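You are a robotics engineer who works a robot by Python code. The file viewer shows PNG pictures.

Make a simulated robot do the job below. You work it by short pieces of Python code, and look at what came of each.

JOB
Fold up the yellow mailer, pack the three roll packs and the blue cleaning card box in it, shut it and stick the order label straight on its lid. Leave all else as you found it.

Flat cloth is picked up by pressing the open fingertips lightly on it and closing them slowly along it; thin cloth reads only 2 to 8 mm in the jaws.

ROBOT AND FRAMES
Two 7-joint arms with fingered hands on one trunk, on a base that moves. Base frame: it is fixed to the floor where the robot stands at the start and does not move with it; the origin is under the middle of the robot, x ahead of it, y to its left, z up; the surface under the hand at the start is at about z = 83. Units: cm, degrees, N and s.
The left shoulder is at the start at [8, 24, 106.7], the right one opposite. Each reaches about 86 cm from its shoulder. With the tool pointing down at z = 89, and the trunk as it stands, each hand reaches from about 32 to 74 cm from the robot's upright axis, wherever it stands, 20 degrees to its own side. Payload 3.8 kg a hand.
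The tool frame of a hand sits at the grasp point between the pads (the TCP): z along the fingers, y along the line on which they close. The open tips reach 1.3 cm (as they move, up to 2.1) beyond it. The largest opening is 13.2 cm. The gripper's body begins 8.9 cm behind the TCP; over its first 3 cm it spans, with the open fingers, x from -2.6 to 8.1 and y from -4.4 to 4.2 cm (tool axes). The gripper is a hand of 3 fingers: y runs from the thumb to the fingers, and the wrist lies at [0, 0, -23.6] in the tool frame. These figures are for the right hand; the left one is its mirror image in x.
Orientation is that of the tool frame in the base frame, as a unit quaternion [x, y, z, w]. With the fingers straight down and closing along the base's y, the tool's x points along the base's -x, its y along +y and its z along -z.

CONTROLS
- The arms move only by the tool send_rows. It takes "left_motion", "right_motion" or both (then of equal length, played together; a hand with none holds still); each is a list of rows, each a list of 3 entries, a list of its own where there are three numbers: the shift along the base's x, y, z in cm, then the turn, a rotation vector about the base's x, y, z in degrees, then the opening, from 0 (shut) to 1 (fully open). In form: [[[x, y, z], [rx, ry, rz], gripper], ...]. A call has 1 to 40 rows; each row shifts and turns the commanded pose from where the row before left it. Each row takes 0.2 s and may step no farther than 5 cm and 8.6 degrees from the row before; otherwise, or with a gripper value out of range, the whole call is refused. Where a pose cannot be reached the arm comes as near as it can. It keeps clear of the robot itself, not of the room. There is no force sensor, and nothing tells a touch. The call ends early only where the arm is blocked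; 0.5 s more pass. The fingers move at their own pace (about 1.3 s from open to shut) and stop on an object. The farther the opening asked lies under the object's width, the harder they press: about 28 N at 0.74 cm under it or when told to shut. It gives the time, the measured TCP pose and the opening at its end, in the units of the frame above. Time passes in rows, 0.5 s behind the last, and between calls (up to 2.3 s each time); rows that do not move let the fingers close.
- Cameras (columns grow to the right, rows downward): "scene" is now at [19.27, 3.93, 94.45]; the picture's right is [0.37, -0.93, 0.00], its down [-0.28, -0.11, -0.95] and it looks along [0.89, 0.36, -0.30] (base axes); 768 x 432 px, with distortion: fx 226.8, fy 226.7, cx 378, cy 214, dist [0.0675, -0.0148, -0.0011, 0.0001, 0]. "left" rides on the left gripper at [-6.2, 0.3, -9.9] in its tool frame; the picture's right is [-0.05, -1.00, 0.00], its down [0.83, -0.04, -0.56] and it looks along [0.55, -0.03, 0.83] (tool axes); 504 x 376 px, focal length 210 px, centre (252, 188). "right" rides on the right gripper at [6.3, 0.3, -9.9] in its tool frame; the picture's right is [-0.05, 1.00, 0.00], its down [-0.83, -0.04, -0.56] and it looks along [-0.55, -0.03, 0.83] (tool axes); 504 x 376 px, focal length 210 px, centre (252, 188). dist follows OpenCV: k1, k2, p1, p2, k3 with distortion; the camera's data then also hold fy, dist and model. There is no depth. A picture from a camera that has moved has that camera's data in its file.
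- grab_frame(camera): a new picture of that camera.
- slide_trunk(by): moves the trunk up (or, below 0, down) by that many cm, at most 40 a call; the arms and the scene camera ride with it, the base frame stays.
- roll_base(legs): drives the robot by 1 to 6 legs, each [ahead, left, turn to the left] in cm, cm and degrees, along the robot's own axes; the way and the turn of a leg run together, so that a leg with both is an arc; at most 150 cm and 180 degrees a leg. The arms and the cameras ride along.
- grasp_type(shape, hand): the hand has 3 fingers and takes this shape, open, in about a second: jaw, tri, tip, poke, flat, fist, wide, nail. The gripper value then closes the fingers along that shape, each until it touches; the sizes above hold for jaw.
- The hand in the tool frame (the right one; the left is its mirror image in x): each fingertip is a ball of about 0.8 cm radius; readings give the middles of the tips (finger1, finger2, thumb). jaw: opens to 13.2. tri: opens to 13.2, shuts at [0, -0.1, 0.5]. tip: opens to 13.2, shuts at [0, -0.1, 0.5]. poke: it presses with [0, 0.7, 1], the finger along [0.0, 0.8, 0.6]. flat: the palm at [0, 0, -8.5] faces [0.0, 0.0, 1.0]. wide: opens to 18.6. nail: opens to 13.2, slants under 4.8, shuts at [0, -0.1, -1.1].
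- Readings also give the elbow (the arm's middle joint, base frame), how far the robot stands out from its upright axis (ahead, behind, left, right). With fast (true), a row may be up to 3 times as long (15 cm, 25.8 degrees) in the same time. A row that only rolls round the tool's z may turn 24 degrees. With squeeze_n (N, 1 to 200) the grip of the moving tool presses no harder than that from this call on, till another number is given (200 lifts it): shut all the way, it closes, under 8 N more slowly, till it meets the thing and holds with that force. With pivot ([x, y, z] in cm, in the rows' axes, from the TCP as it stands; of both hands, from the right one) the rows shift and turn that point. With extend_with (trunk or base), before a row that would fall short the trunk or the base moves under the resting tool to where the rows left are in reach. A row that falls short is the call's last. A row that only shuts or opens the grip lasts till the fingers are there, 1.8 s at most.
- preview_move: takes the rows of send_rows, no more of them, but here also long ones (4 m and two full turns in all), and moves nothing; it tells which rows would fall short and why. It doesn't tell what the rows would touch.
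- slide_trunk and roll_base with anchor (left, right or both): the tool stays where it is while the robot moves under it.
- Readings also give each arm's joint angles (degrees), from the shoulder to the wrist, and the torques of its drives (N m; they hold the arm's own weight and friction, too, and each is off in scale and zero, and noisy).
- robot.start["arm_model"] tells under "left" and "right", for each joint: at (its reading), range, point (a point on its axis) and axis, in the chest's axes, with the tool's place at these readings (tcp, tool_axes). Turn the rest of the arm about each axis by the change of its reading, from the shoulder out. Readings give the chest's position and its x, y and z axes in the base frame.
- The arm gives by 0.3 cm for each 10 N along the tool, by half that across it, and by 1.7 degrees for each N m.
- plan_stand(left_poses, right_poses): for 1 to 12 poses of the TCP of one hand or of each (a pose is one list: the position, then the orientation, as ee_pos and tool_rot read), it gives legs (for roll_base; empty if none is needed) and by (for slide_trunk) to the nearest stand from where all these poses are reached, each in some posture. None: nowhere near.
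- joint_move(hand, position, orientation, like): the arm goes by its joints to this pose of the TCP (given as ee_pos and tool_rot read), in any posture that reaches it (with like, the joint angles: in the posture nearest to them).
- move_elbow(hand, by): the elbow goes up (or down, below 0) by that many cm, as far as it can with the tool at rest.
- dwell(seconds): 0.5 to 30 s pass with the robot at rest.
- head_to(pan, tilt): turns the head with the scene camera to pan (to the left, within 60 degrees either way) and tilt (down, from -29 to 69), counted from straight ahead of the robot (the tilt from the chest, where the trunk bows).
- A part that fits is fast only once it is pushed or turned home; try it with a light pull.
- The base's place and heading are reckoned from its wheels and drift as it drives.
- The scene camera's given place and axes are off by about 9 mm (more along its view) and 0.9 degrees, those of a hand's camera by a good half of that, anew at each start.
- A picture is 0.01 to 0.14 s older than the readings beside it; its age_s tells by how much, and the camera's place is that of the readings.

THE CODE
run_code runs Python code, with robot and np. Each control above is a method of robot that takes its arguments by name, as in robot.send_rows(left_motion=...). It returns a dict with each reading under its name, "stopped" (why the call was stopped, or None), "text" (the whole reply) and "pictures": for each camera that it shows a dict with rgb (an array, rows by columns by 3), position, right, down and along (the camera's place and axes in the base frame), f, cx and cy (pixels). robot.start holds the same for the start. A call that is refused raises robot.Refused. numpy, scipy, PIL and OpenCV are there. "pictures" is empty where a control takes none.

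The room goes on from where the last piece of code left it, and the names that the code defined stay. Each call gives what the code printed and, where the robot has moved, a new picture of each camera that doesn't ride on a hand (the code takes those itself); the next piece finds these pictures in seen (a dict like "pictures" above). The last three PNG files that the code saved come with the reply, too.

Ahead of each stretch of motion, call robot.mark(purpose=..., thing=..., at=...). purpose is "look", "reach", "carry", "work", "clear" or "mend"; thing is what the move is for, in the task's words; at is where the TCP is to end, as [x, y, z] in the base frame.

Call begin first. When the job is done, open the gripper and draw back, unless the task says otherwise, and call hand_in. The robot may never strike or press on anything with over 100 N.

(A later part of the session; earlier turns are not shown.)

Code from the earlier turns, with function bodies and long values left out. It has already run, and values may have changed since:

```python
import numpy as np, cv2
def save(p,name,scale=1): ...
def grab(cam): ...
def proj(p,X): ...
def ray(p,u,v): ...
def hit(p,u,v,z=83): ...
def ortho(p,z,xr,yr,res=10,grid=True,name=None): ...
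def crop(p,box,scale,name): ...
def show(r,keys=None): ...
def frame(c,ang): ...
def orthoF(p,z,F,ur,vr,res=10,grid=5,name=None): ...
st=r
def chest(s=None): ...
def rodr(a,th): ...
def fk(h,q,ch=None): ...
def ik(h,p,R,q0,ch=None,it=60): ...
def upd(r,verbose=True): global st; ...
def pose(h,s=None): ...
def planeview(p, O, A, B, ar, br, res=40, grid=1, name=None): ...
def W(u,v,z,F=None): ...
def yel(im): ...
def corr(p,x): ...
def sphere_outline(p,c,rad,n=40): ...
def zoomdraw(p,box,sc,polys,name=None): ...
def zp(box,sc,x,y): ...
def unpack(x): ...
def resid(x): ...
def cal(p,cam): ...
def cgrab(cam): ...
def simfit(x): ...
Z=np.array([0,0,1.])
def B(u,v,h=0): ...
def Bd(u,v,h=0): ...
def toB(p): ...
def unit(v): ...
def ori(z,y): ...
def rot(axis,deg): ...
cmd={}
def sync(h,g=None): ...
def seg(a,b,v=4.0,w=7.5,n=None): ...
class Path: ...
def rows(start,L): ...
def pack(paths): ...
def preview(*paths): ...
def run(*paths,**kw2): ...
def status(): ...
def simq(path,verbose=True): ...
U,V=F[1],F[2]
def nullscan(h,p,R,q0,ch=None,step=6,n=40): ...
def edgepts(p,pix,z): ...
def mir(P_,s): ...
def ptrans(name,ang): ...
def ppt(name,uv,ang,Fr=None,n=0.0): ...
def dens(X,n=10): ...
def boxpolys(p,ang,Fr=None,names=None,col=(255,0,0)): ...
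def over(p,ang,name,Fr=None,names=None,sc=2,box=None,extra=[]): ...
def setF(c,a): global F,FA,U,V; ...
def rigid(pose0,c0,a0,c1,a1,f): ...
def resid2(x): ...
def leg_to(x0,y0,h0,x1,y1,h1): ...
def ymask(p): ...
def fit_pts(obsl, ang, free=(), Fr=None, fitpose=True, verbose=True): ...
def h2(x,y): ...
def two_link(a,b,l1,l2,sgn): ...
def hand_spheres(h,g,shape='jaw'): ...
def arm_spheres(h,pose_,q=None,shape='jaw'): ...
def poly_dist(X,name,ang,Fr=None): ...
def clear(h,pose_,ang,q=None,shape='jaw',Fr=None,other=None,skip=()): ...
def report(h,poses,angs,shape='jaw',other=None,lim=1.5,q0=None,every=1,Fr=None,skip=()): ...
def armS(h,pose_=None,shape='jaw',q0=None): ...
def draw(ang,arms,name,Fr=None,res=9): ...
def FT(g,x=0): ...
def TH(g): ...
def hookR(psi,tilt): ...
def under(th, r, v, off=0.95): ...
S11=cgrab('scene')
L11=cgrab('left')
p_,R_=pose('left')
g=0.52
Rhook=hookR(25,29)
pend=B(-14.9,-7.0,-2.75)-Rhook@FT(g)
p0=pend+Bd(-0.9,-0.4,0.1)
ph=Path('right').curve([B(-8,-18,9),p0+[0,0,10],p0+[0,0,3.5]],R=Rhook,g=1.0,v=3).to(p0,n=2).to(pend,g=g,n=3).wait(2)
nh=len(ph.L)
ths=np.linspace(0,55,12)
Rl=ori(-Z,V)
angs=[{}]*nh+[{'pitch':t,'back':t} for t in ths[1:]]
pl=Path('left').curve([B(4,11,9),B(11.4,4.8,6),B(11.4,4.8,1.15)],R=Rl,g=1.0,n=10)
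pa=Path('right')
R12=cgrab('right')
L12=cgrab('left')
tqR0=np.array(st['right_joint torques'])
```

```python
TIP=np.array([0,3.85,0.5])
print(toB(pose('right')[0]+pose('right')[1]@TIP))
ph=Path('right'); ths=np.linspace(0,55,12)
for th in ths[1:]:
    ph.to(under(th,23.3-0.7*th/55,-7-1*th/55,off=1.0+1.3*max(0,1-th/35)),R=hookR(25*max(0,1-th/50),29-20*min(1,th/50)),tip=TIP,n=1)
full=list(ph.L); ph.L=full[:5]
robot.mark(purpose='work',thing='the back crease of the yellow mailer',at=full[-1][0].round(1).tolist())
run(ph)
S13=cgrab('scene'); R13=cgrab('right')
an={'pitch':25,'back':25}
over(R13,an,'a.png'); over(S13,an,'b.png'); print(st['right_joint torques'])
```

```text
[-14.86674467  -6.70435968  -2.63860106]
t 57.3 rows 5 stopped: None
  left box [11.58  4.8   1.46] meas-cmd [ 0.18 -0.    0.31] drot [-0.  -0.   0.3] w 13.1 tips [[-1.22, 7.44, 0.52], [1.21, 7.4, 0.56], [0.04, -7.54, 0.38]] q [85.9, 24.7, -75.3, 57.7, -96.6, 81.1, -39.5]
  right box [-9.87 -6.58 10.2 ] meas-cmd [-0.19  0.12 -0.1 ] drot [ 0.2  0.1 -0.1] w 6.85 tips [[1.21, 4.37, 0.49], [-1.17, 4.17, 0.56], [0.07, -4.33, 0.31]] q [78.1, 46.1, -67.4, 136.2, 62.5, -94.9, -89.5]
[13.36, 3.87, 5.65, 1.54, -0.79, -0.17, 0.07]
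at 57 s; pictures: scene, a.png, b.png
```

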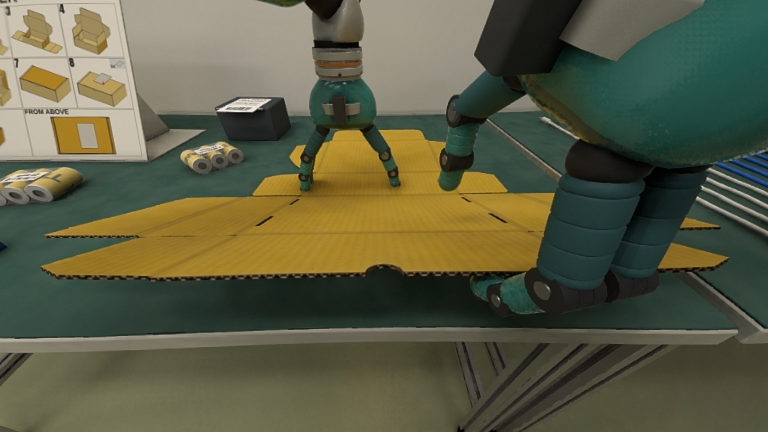

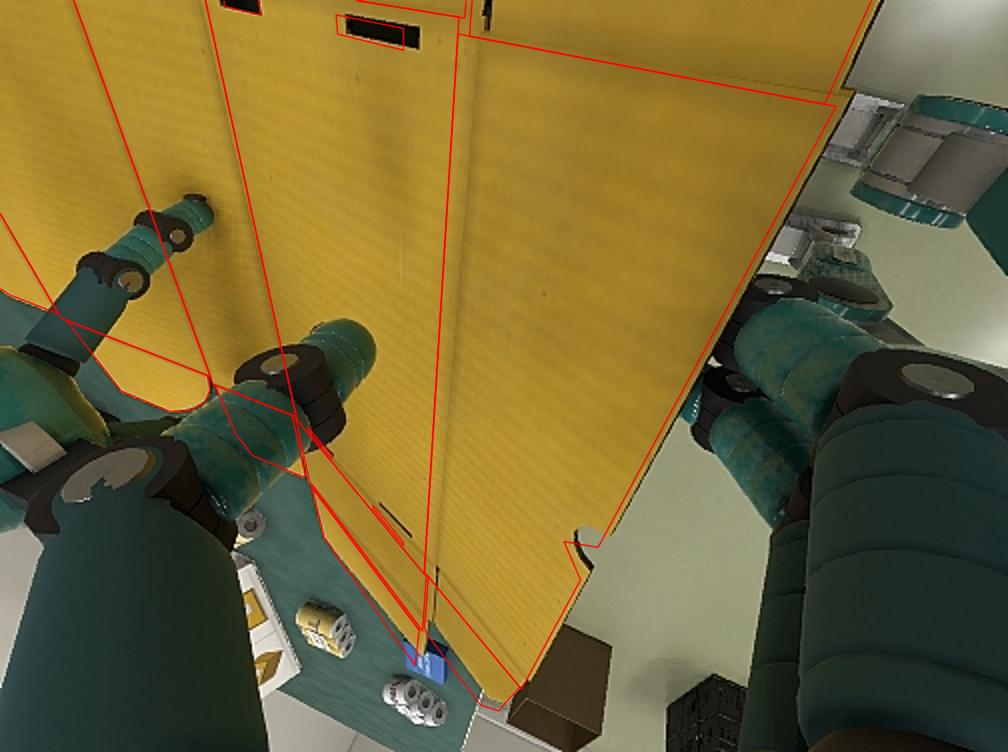

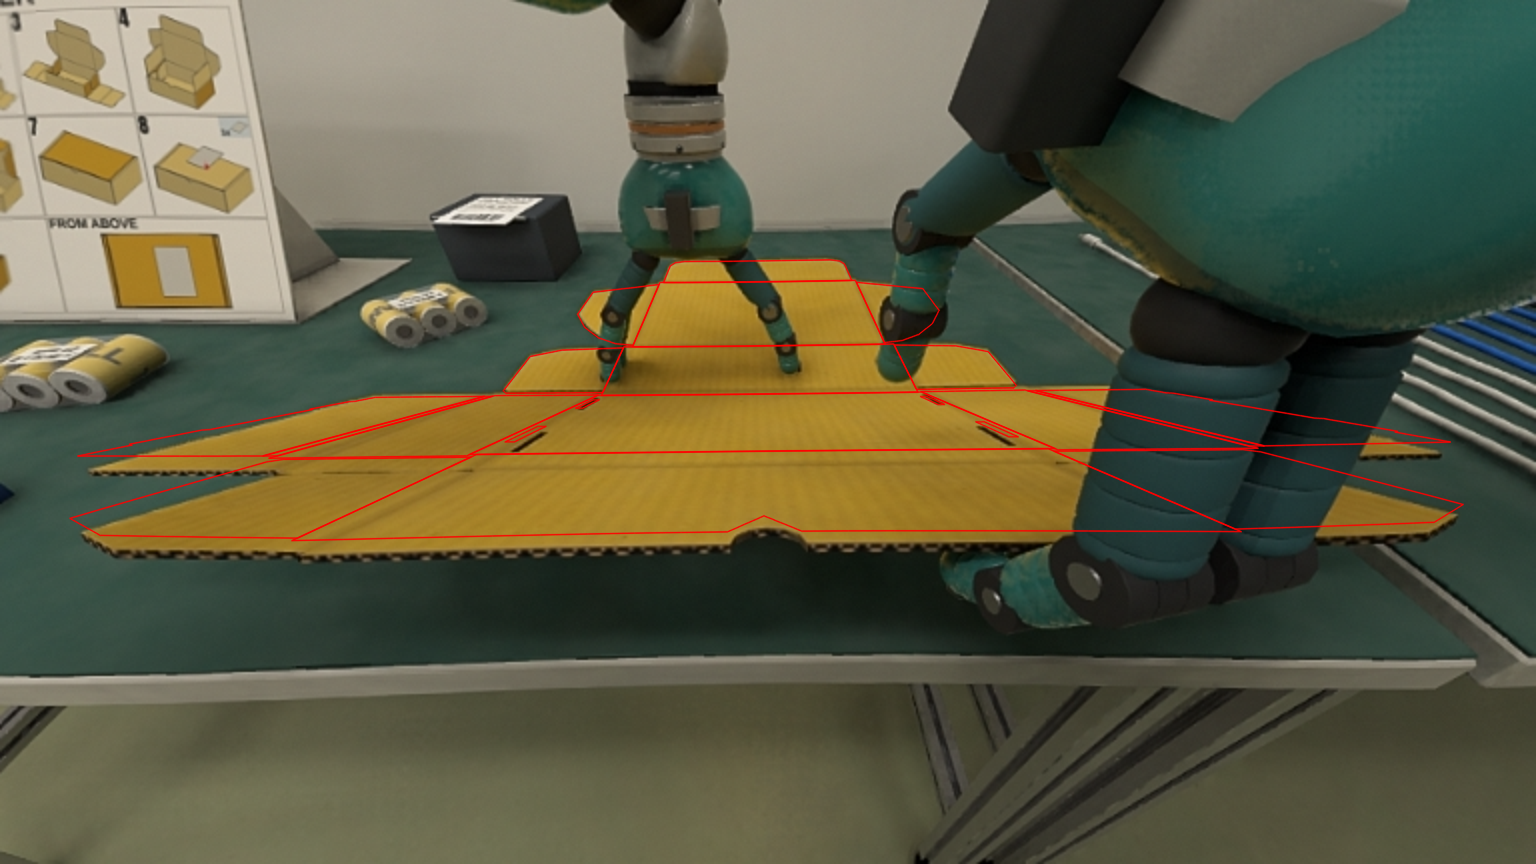

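```python
o=[(S13,'iL',(-7.88,29.87),h2(90,470)),(S13,'iR',(-7.88,-29.87),h2(1441,453)),(S13,'front',(-16.47,12.8),h2(301,554)),(S13,'feL',(-14.7,20.83),h2(82,533)),(S13,'feR',(-14.7,-20.83),h2(1456,514)),(S13,'base',(-4.47,12.47),h2(530,441)),(S13,'base',(-4.47,-12.47),h2(995,434)),(R13,'front',(-16.47,-12.8),h2(853,94)),(R13,'base',(-4.47,-12.47),h2(383,31))]
fit_pts(o,{'pitch':23,'front':2},('pitch','front'))
TIP=np.array([0,4.27,0.5])
ph=Path('right')
for th in np.linspace(25,58,8)[1:]:
    ph.to(under(th,23.1-0.7*(th-25)/33,-7-1*th/55,off=1.0+1.3*max(0,1-th/35)),R=hookR(25*max(0,1-th/50),29-20*min(1,th/50)),tip=TIP,n=1)
robot.mark(purpose='work',thing='the back crease of the yellow mailer',at=ph.last[0].round(1).tolist())
run(ph)
S14=cgrab('scene'); R14=cgrab('right'); L14=cgrab('left')
an={'pitch':57,'back':57,'front':3}
over(R14,an,'a.png'); over(S14,an,'b.png'); over(L14,an,'c.png'); print(st['right_joint torques'])
```

```text
du,dv,da [ 0.05 -0.11  0.15] {'pitch': np.float64(22.7), 'front': np.float64(4.0)} res [-2.3  0.1  1.6  0.5  0.5  0.1 -0.4 -0.2  0.3  1.2  0.2  0.6  0.2  1.4
 -6.1  0.2 -1.2 -1.4]
t 59.2 rows 7 stopped: None
  left box [11.62  4.77  1.46] meas-cmd [ 0.22 -0.03  0.31] drot [ 0.  -0.1  0.4] w 13.13 tips [[-1.22, 7.44, 0.52], [1.21, 7.4, 0.56], [0.04, -7.54, 0.38]] q [86.0, 24.7, -75.3, 57.7, -96.7, 81.0, -39.4]
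  right box [-0.44 -7.96 19.72] meas-cmd [-0.2   0.1  -0.01] drot [0.3 0.2 0.3] w 6.9 tips [[1.25, 4.2, 0.56], [-1.21, 4.28, 0.6], [0.07, -4.33, 0.31]] q [88.9, 46.4, -57.4, 108.7, 85.0, -100.2, -101.2]
[15.34, 5.81, 6.63, 1.3, -0.78, -0.1, 0.11]
at 59 s; pictures: scene, a.png, b.png, c.png
```

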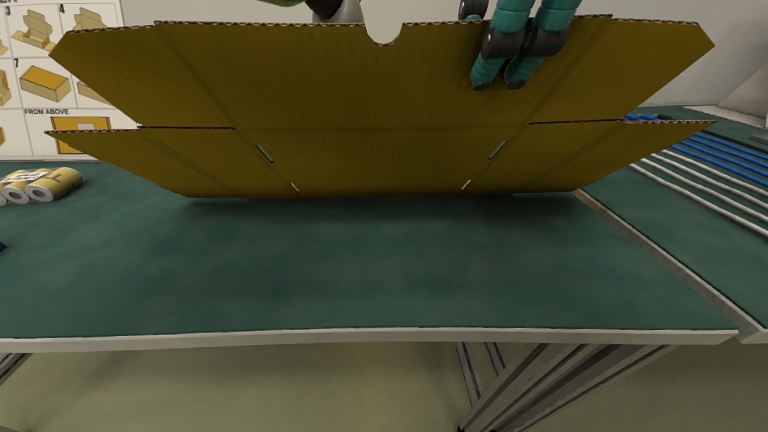

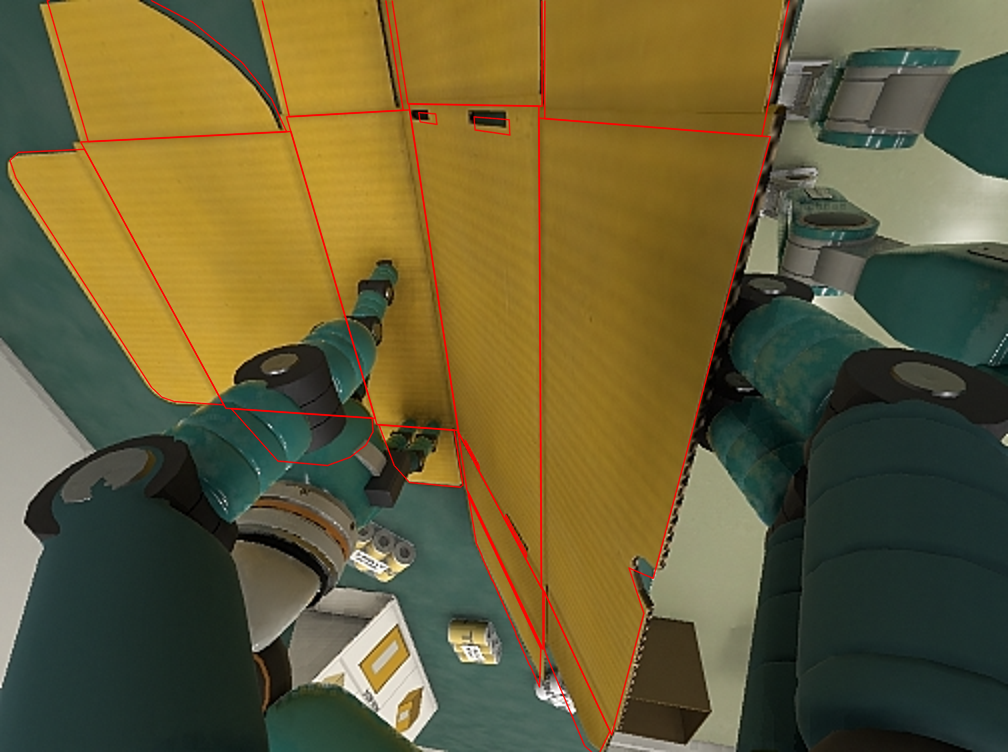

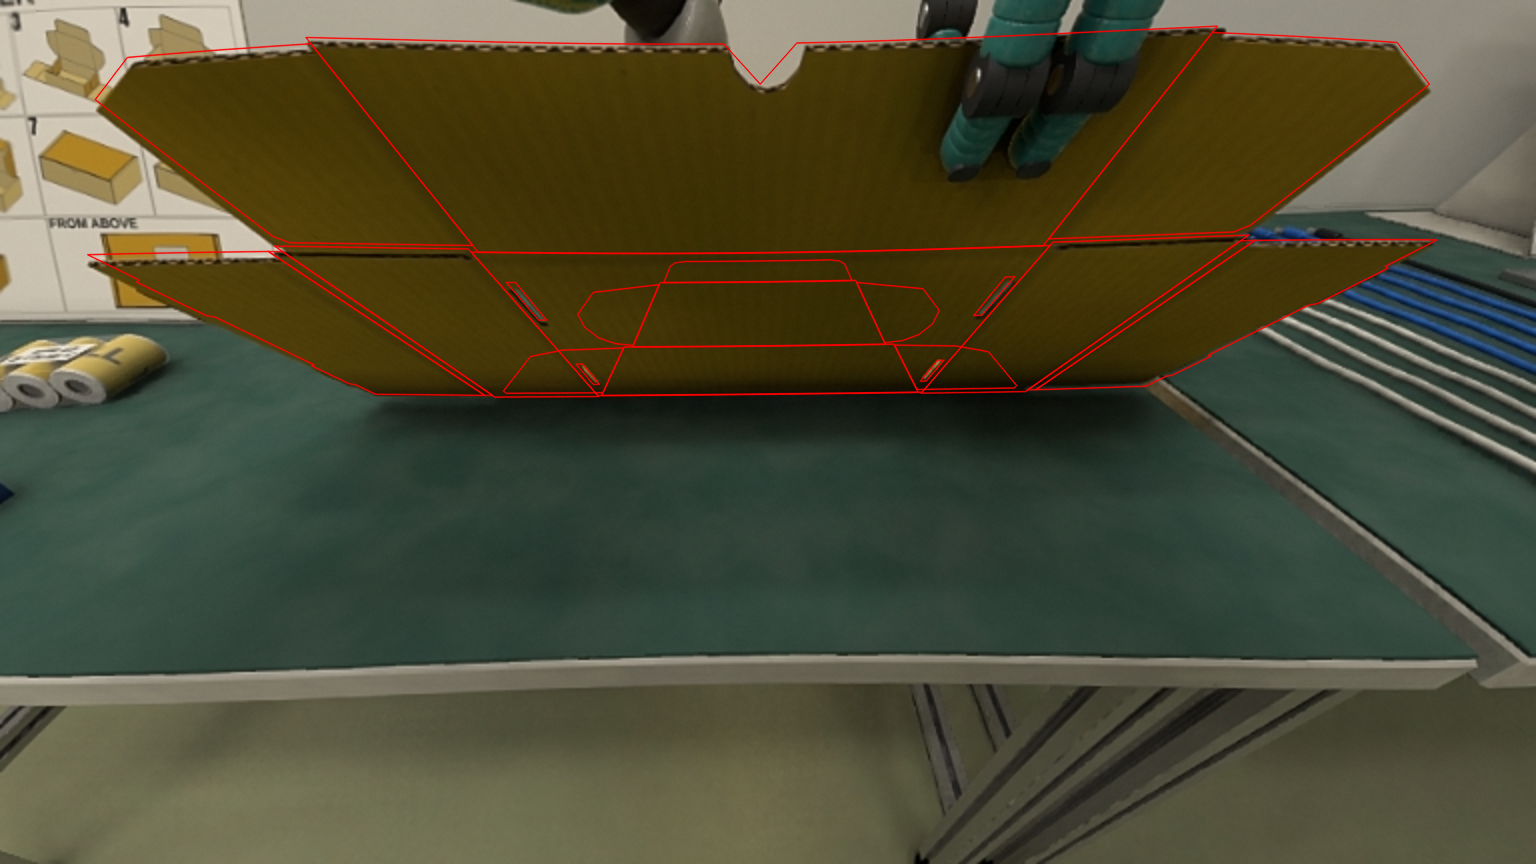

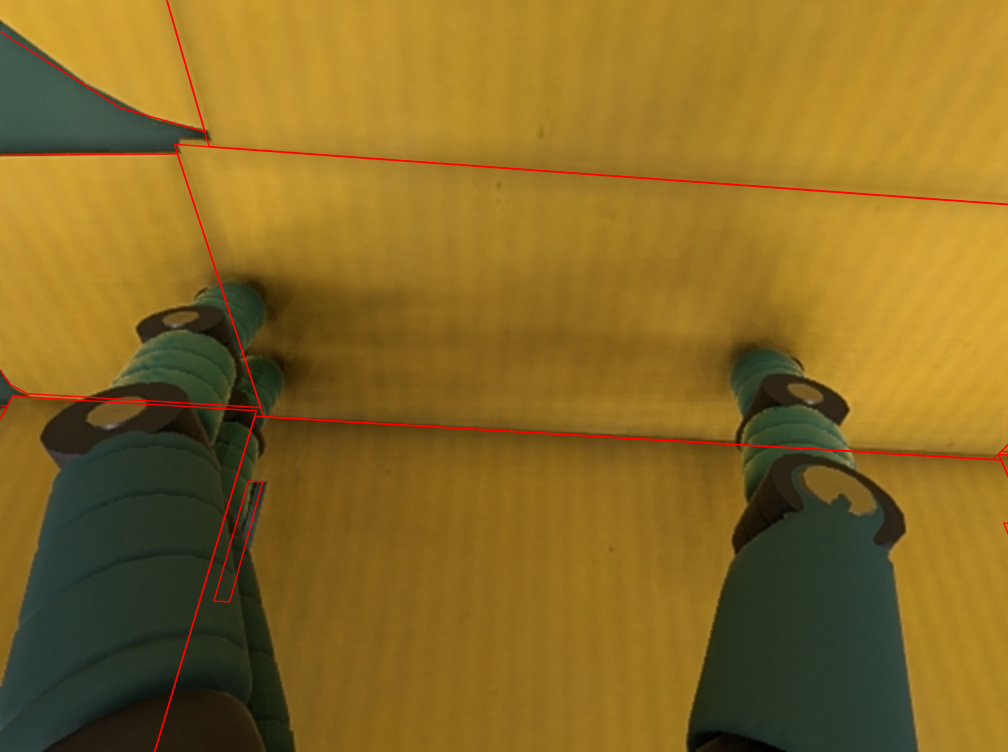

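```python
def backarc(th): return dict(p=under(th,23.1-0.7*max(0,th-25)/33,-7-1*th/55,off=1.0+1.3*max(0,1-th/35)),R=hookR(25*max(0,1-th/50),29-20*min(1,th/50)),tip=TIP,n=1)
ph=Path('right')
for th in np.linspace(58,30,6)[1:]: ph.to(**backarc(th))
robot.mark(purpose='work',thing='the back crease of the yellow mailer',at=ph.last[0].round(1).tolist())
run(ph)
S15=cgrab('scene'); R15=cgrab('right')
an={'pitch':30,'back':30}
over(R15,an,'a.png'); over(S15,an,'b.png'); print(st['right_joint torques'])
```

```text
t 60.7 rows 5 stopped: None
  left box [11.63  4.77  1.47] meas-cmd [ 0.23 -0.03  0.32] drot [0.1 0.  0.3] w 13.17 tips [[-1.22, 7.44, 0.52], [1.21, 7.4, 0.56], [0.04, -7.54, 0.38]] q [86.0, 24.6, -75.3, 57.7, -96.6, 81.1, -39.5]
  right box [-8.43 -6.75 12.25] meas-cmd [-0.14  0.11 -0.05] drot [ 0.4 -0.3 -0.2] w 6.85 tips [[1.23, 4.18, 0.48], [-1.21, 4.23, 0.61], [0.07, -4.33, 0.31]] q [80.6, 46.6, -64.5, 132.7, 68.4, -95.7, -90.3]
[13.8, 5.31, 6.36, 1.4, -0.36, 0.06, 0.07]
at 61 s; pictures: scene, a.png, b.png
```

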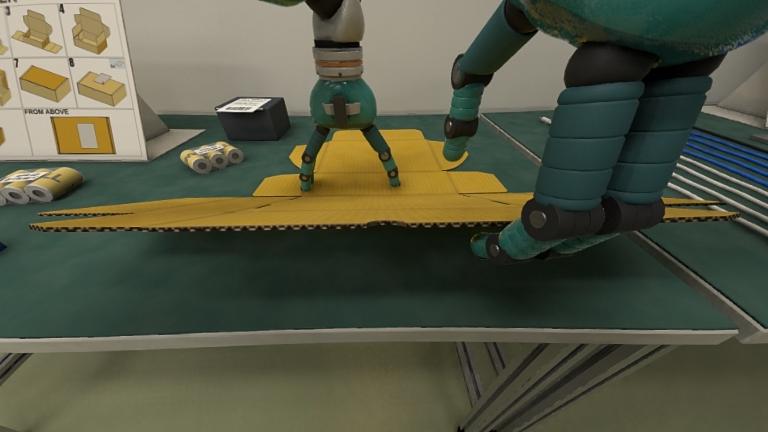

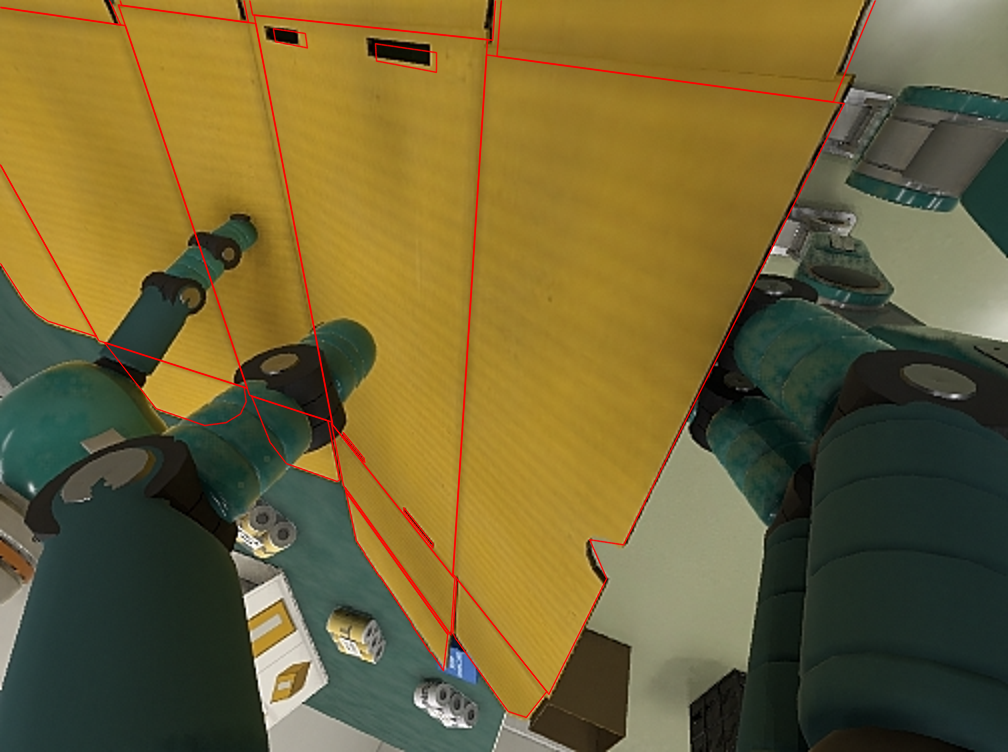

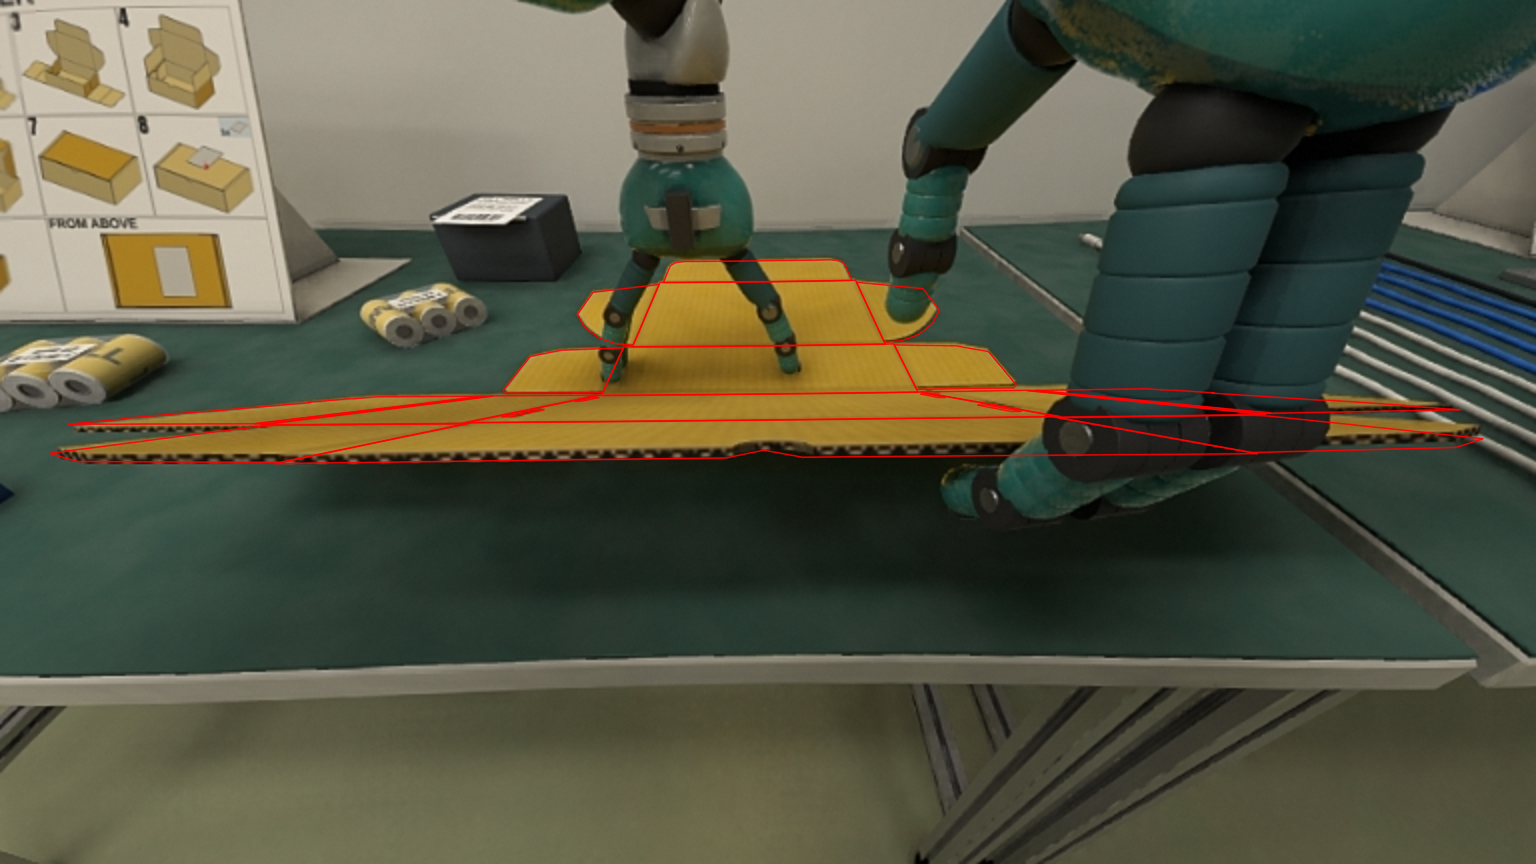

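```python
def fwall(th,phi,r,v,off=0.95):
    t=np.radians(th); f=np.radians(phi); cu=8.33-16.66*np.cos(t); ch=0.1+16.66*np.sin(t)
    return B(cu-r*np.cos(f)-off*np.sin(f),v,ch+r*np.sin(f)-off*np.cos(f))
pl=Path('left').by([0,0,1.5],n=1).curve([B(10.5,5.2,6),B(3.6,6.5,6.6)],n=4)
ph=Path('right').wait(5); angs=[{'pitch':30,'back':30}]*5
for th in np.linspace(30,0,8)[1:]:
    t=np.radians(th); pl.to(B(3.6,6.5,0.7+5.95*np.tan(t)+0.8/np.cos(t)-0.35*(th==0)),n=1)
    ph.to(fwall(th,30,6.4,-7.6-1.2*(30-th)/30,off=1.15),tip=TIP,n=1); angs.append({'pitch':th,'back':30,'front':30-th})
n1=len(ph.L)
for phi in np.linspace(30,112,12)[1:]:
    f=min(1,(phi-30)/60); ph.to(fwall(0,phi,6.4-0.2*f,-8.8,off=1.15-0.2*f),R=hookR(10*(1-f),17.4*(1-f)+3*f),tip=TIP,n=1); angs.append({'back':30,'front':phi})
pl.wait(len(ph.L)-len(pl.L))
preview(pl,ph)
report('right',ph.L,angs,every=2,other=[armS('left',x) for x in pl.L],lim=2.0)
report('left',pl.L[:n1],angs,every=1,lim=1.0)
```

```text
23 rows: every row is in reach
left fingertips at the last pose, as now bent (base frame): [[35.1, 10.5, 83.7], [32.7, 10.2, 83.7], [36.1, -4.4, 83.8]]
right fingertips at the last pose, as now bent (base frame): [[26.9, -14.8, 89.1], [26.6, -12.4, 89.0], [35.1, -12.3, 89.7]]
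0 [-8.3 -6.9 12.3] q [81, 47, -64, 132, 69, -96, -91]  {'front': (-0.6, 'f1d')}
2 [-8.3 -6.9 12.3] q [81, 47, -64, 132, 69, -96, -91]  {'front': (-0.6, 'f1d')}
4 [-8.3 -6.9 12.3] q [81, 47, -64, 132, 69, -96, -91]  {'front': (-0.6, 'f1d')}
6 [-9.4 -7.3 10.1] q [78, 47, -67, 134, 65, -95, -89]  {'front': (-0.61, 'f1d')}
8 [-10.2  -7.6   7.7] q [75, 46, -70, 135, 61, -94, -89]  {'front': (-0.6, 'f1d')}
10 [-10.5  -7.9   5.3] q [73, 46, -72, 135, 56, -92, -89]  {'front': (-0.6, 'f1d'), 'feR': (1.71, 'f1d')}
12 [-10.1  -8.2   4.7] q [72, 46, -72, 133, 57, -92, -89]  {'front': (-0.4, 'f1d'), 'feR': (1.62, 'f1d')}
14 [-9.  -8.4  5.8] q [74, 47, -69, 129, 64, -92, -91]  {'front': (-0.03, 'f1d'), 'feR': (1.8, 'f1d')}
16 [-7.6 -8.5  6.6] q [75, 47, -67, 124, 70, -92, -93]  {'front': (-0.01, 'f1d')}
18 [-5.9 -8.7  7. ] q [76, 46, -66, 118, 74, -92, -96]  {'front': (-0.05, 'f1d')}
20 [-4.3 -8.8  7.1] q [77, 45, -66, 113, 77, -92, -99]  {'front': (-0.08, 'f1d')}
22 [-2.7 -8.8  6.9] q [77, 45, -66, 109, 77, -92, -102]  {'front': (-0.11, 'f1d')}
0 [11.4  4.8  2.7] q [87, 26, -75, 59, -96, 82, -39]  {}
1 [10.1  5.2  4.6] q [87, 29, -74, 66, -96, 84, -36]  {}
2 [8.1 5.6 5.7] q [87, 33, -74, 74, -95, 85, -31]  {}
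3 [5.9 6.1 6.3] q [87, 36, -74, 82, -95, 85, -27]  {}
4 [3.6 6.5 6.6] q [86, 39, -74, 89, -95, 86, -22]  {}
5 [3.6 6.5 4.5] q [84, 38, -75, 88, -97, 84, -23]  {'base': (0.34, 'f2d'), 'oL': (0.0, 'f2d')}
6 [3.6 6.5 3.9] q [84, 37, -75, 88, -98, 83, -23]  {'base': (0.33, 'f2d'), 'oL': (-0.0, 'f2d')}
7 [3.6 6.5 3.4] q [83, 37, -75, 87, -98, 83, -23]  {'base': (0.33, 'f2d'), 'oL': (-0.0, 'f2d')}
8 [3.6 6.5 2.9] q [83, 37, -75, 87, -98, 83, -23]  {'base': (0.26, 'thd'), 'oL': (-0.01, 'f2d')}
9 [3.6 6.5 2.4] q [83, 37, -76, 87, -99, 82, -23]  {'base': (0.17, 'thd'), 'oL': (-0.01, 'f2d')}
10 [3.6 6.5 1.9] q [82, 36, -76, 86, -99, 82, -23]  {'base': (0.07, 'thd'), 'oL': (-0.02, 'f2d'), 'table': (0.65, 'f1d')}
11 [3.6 6.5 1.2] q [82, 36, -76, 86, -100, 81, -23]  {'base': (-0.37, 'thd'), 'oL': (-0.37, 'f1d'), 'table': (-0.15, 'f1d')}
at 61 s; pictures: scene
```

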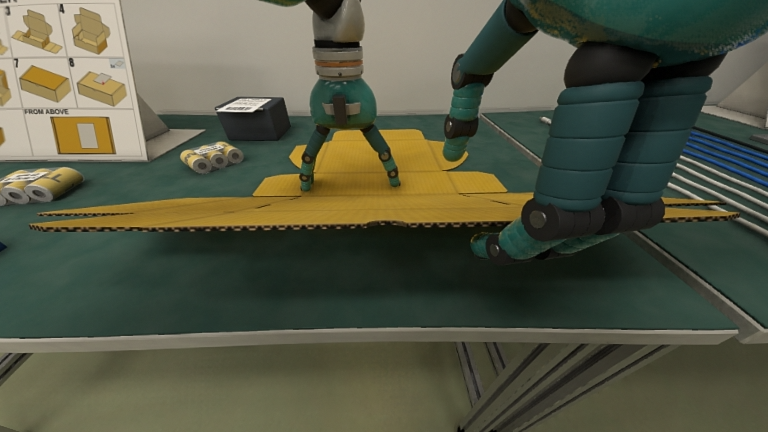

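```python
fullR=list(ph.L)
pl.L=[(p-1.1*V*min(1,i/4),R,g_) for i,(p,R,g_) in enumerate(pl.L[:n1])]; ph.L=fullR[:n1]
robot.mark(purpose='work',thing='the front wall of the yellow mailer',at=fullR[-1][0].round(1).tolist())
run(pl,ph)
S16=cgrab('scene'); R16=cgrab('right'); L16=cgrab('left')
an={'back':30,'front':33}
over(R16,an,'a.png'); over(S16,an,'b.png'); over(L16,an,'c.png'); print(st['right_joint torques'])
```

```text
t 63.6 rows 12 stopped: None
  left box [3.67 5.32 1.76] meas-cmd [ 0.07 -0.08  0.61] drot [0.1 0.1 0.3] w 13.07 tips [[-1.22, 7.44, 0.52], [1.15, 7.53, 0.38], [0.0, -7.7, 0.34]] q [82.9, 34.6, -76.2, 84.9, -99.0, 81.9, -22.2]
  right box [-10.79  -8.03   3.68] meas-cmd [-0.22  0.08 -0.35] drot [ 0.5 -0.3 -0.1] w 6.92 tips [[1.23, 4.33, 0.54], [-1.21, 4.23, 0.61], [0.07, -4.33, 0.31]] q [71.2, 46.2, -74.1, 134.7, 53.0, -91.2, -88.3]
[13.57, 5.13, 6.88, 3.36, -0.72, -0.1, 0.06]
at 64 s; pictures: scene, a.png, b.png, c.png
```

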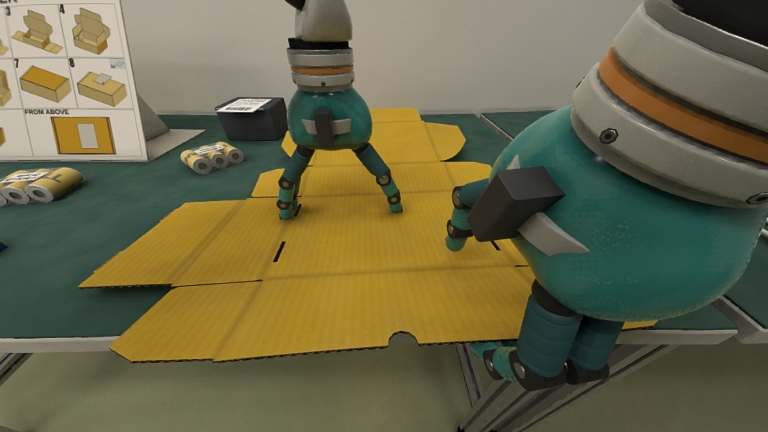

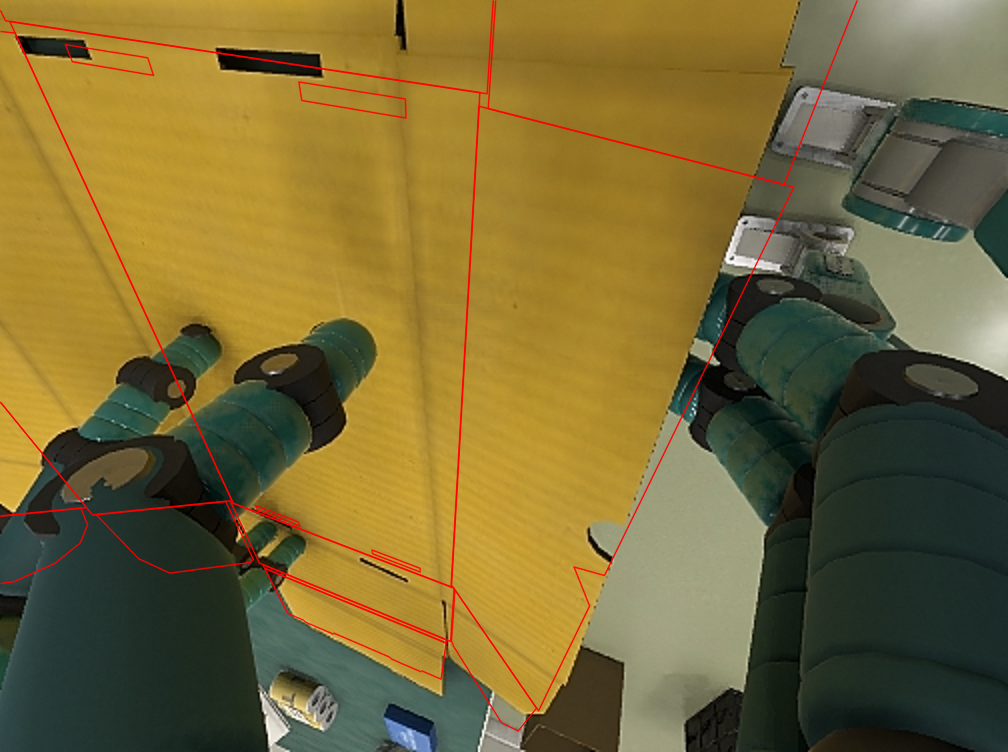

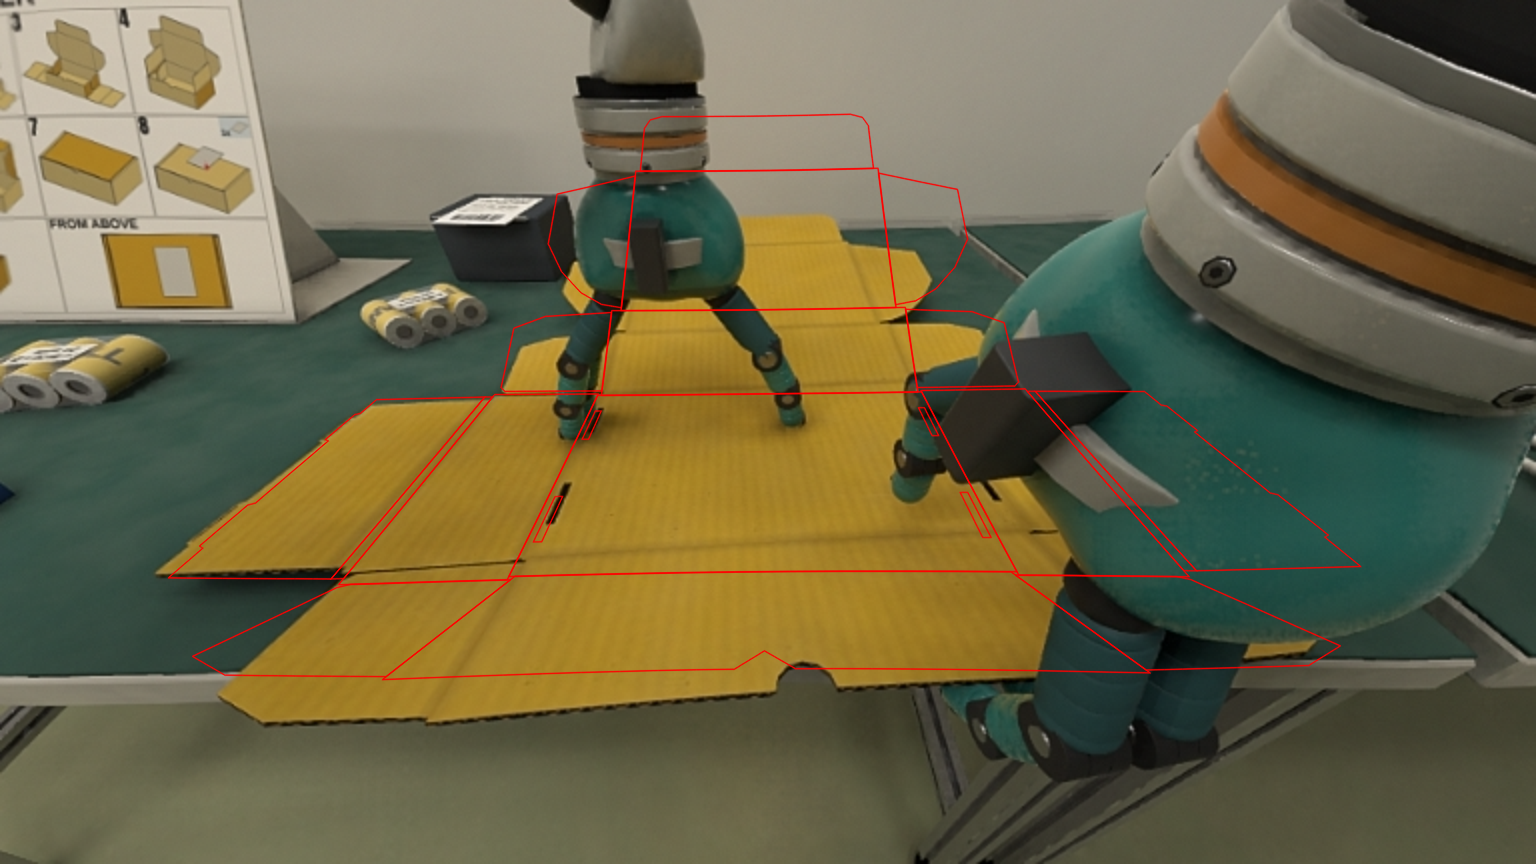

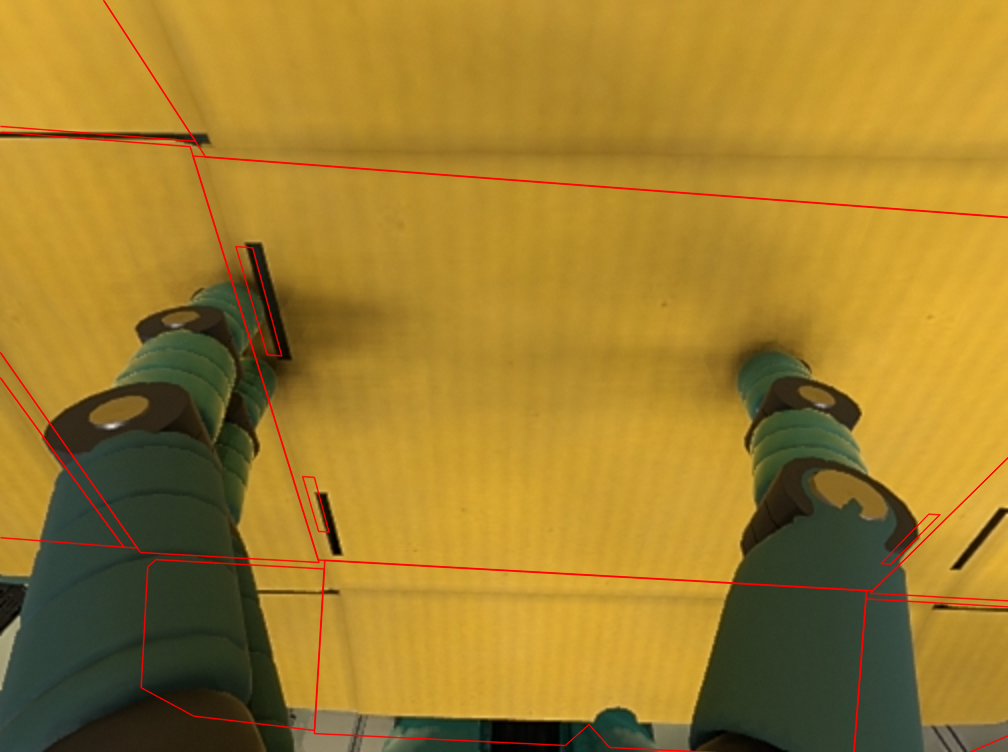

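```python
o=[(S16,'iL',(-7.88,29.87),h2(157,573)),(S16,'front',(-16.47,12.8),h2(427,721)),(S16,'feL',(-14.7,20.83),h2(219,694)),(S16,'base',(-4.47,12.47),h2(558,503)),(S16,'front',(-15.4,0),h2(805,663)),
(R16,'front',(-16.47,-12.8),h2(793,68)),(R16,'base',(-4.47,-12.47),h2(270,62)),(R16,'base',(4.47,-12.47),h2(54,48)),(R16,'base',(-4.47,12.47),h2(383,570)),
(L16,'base',(4.47,12.47),h2(269,300)),(L16,'base',(-4.47,12.47),h2(328,523)),(L16,'base',(-4.47,-12.47),h2(980,540)),
(S16,'lid',(32.9,-12),h2(848,243)),(S16,'back',(16.5,-12.0),h2(885,323)),(S16,'tuck',(40.4,-10.5),h2(830,215)),(S16,'wR',(29.8,-19.3),h2(917,252))]
f,a,an=fit_pts(o,{'pitch':4,'front':12,'back':18,'lid':-3,'tuck':0},('pitch','front','back','lid','tuck'))
print(st['left_joint torques'])
over(S16,an,'b.png',Fr=f); over(R16,an,'a.png',Fr=f);
```

```text
du,dv,da [ 0.84 -0.62  2.98] {'pitch': np.float64(4.9), 'front': np.float64(8.0), 'back': np.float64(15.8), 'lid': np.float64(-2.3), 'tuck': np.float64(1.4)} res [-1.1 -0.4  0.9  0.1  0.1 -0.5  0.9 -0.7 -1.8 -0.1 -0.8 -0.2  0.7 -3.7
  1.2 -4.6 -0.3 -1.3 -0.9  2.2 -0.6  1.2 -2.2  0.8  0.4 -0.1 -1.5 -0.3
 -1.8 -0.1  0.4  0.3]
[10.77, 3.53, 3.49, -0.89, -0.46, -0.31, 0.12]
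at 64 s; pictures: b.png, a.png
```

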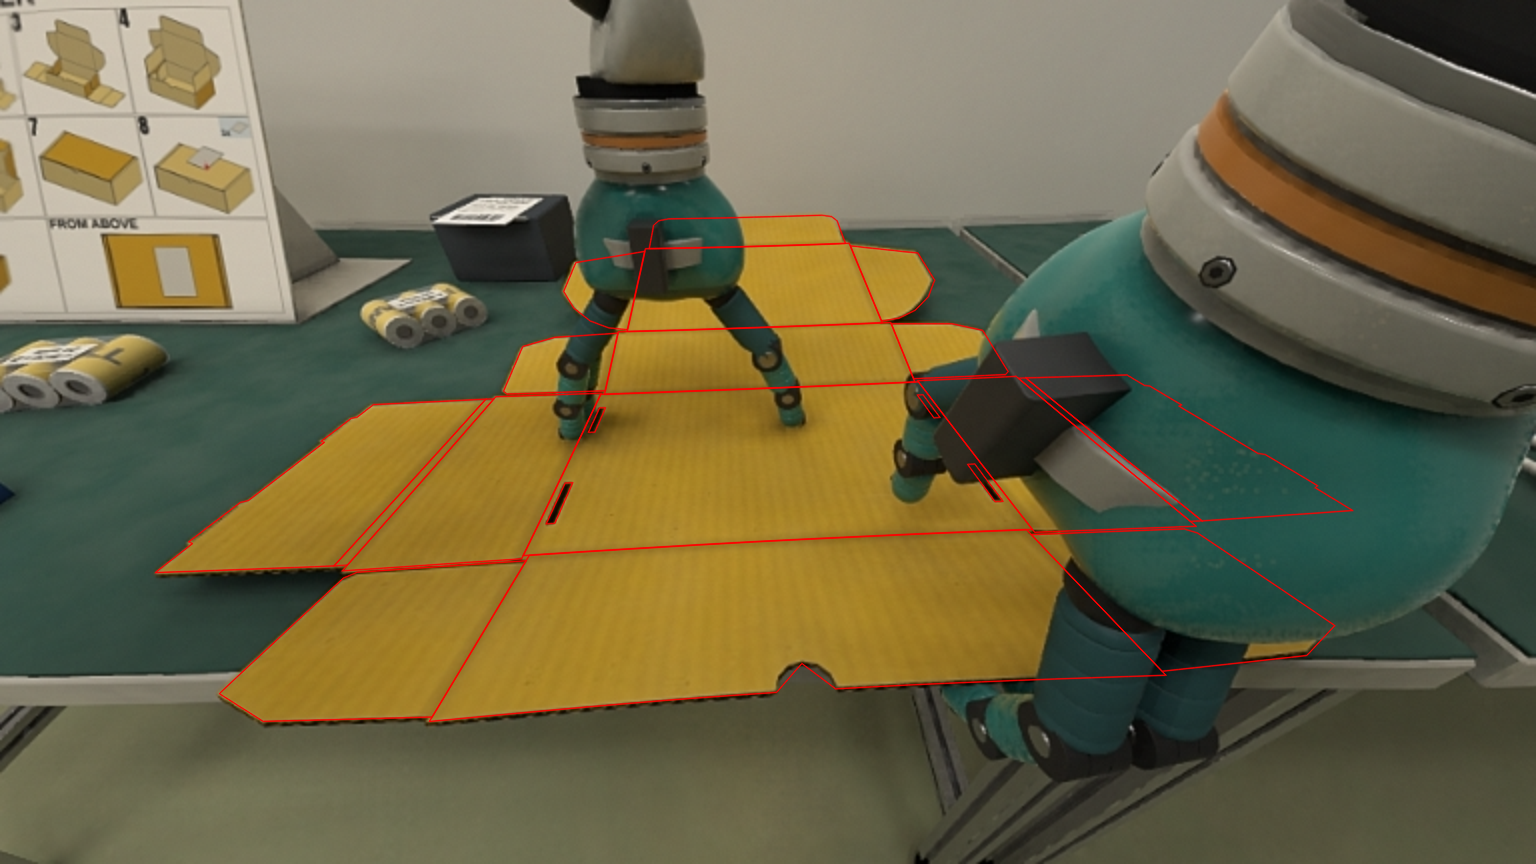

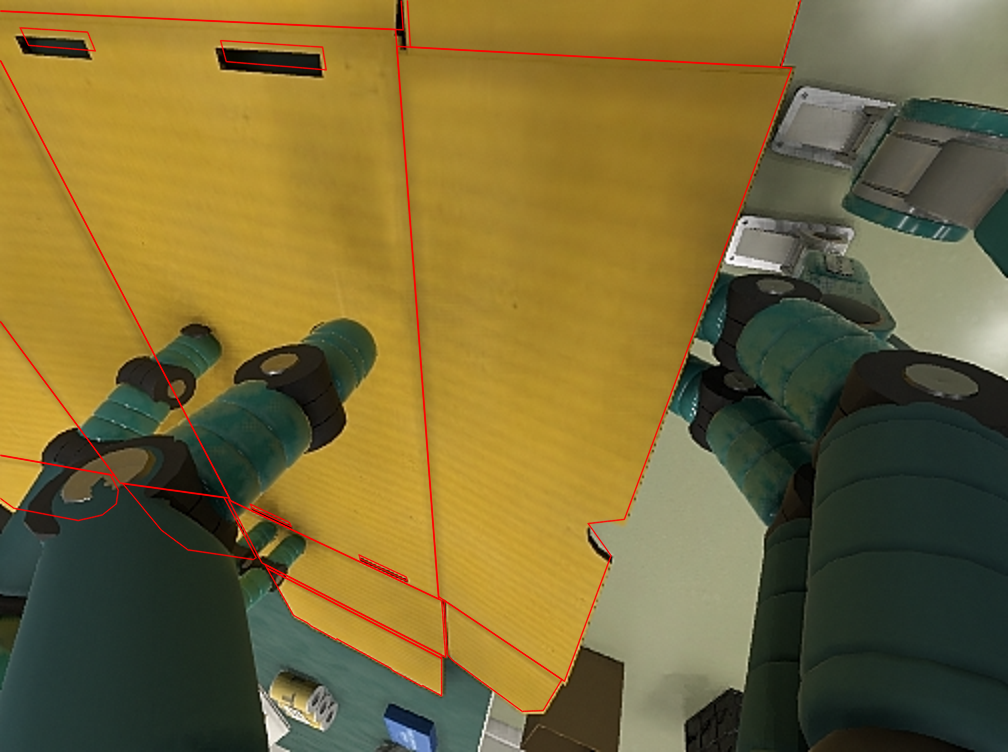

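```python
setF(f[0][:2],a)
print(toB(pose('right')[0]+pose('right')[1]@TIP), toB(cmd['right'][0]+cmd['right'][1]@TIP), toB(fwall(0,25,6.3,-8,off=1.3)))
vv=-7.8
ph=Path('right').to(fwall(3,16,6.6,vv,off=1.6),tip=TIP,n=2).to(fwall(0,25,6.2,vv,off=1.3),tip=TIP,R=hookR(7,17),n=2)
pl=Path('left').wait(2).by([0,0,-0.35],n=2)
for phi in np.linspace(25,70,7)[1:]:
    f_=min(1,(phi-25)/60); ph.to(fwall(0,phi,6.2,vv,off=1.3-0.35*min(1,2*f_)),R=hookR(7*(1-f_),17*(1-f_)+3*f_),tip=TIP,n=1)
run(pl,ph)
S17=cgrab('scene'); R17=cgrab('right'); L17=cgrab('left')
an={'back':16,'front':70,'lid':-2}
over(R17,an,'a.png'); over(S17,an,'b.png'); print(st['right_joint torques'],st['left_joint torques'])
```

```text
[-15.89632661  -7.25337469   1.9223176 ] [-15.68774805  -7.3706528    2.30407079] [-14.5891428   -8.           1.58429493]
t 66.1 rows 10 stopped: None
  left box [3.19 5.77 1.49] meas-cmd [ 0.11 -0.1   0.69] drot [-0.1 -0.2  0.8] w 13.2 tips [[-1.22, 7.44, 0.52], [1.25, 7.41, 0.61], [0.04, -7.43, 0.49]] q [82.7, 34.4, -76.3, 84.5, -99.4, 81.4, -22.1]
  right box [-7.47 -7.58  6.47] meas-cmd [-0.31  0.09 -0.11] drot [ 0.  -0.1 -0.1] w 6.81 tips [[1.19, 4.13, 0.56], [-1.21, 4.23, 0.61], [0.07, -4.33, 0.31]] q [76.2, 46.7, -67.8, 119.7, 72.3, -90.7, -97.7]
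[16.13, 5.16, 7.52, 1.18, -1.02, 0.2, 0.18] [10.44, 2.86, 2.91, -0.19, 0.08, 0.21, -0.13]
at 66 s; pictures: scene, a.png, b.png
```

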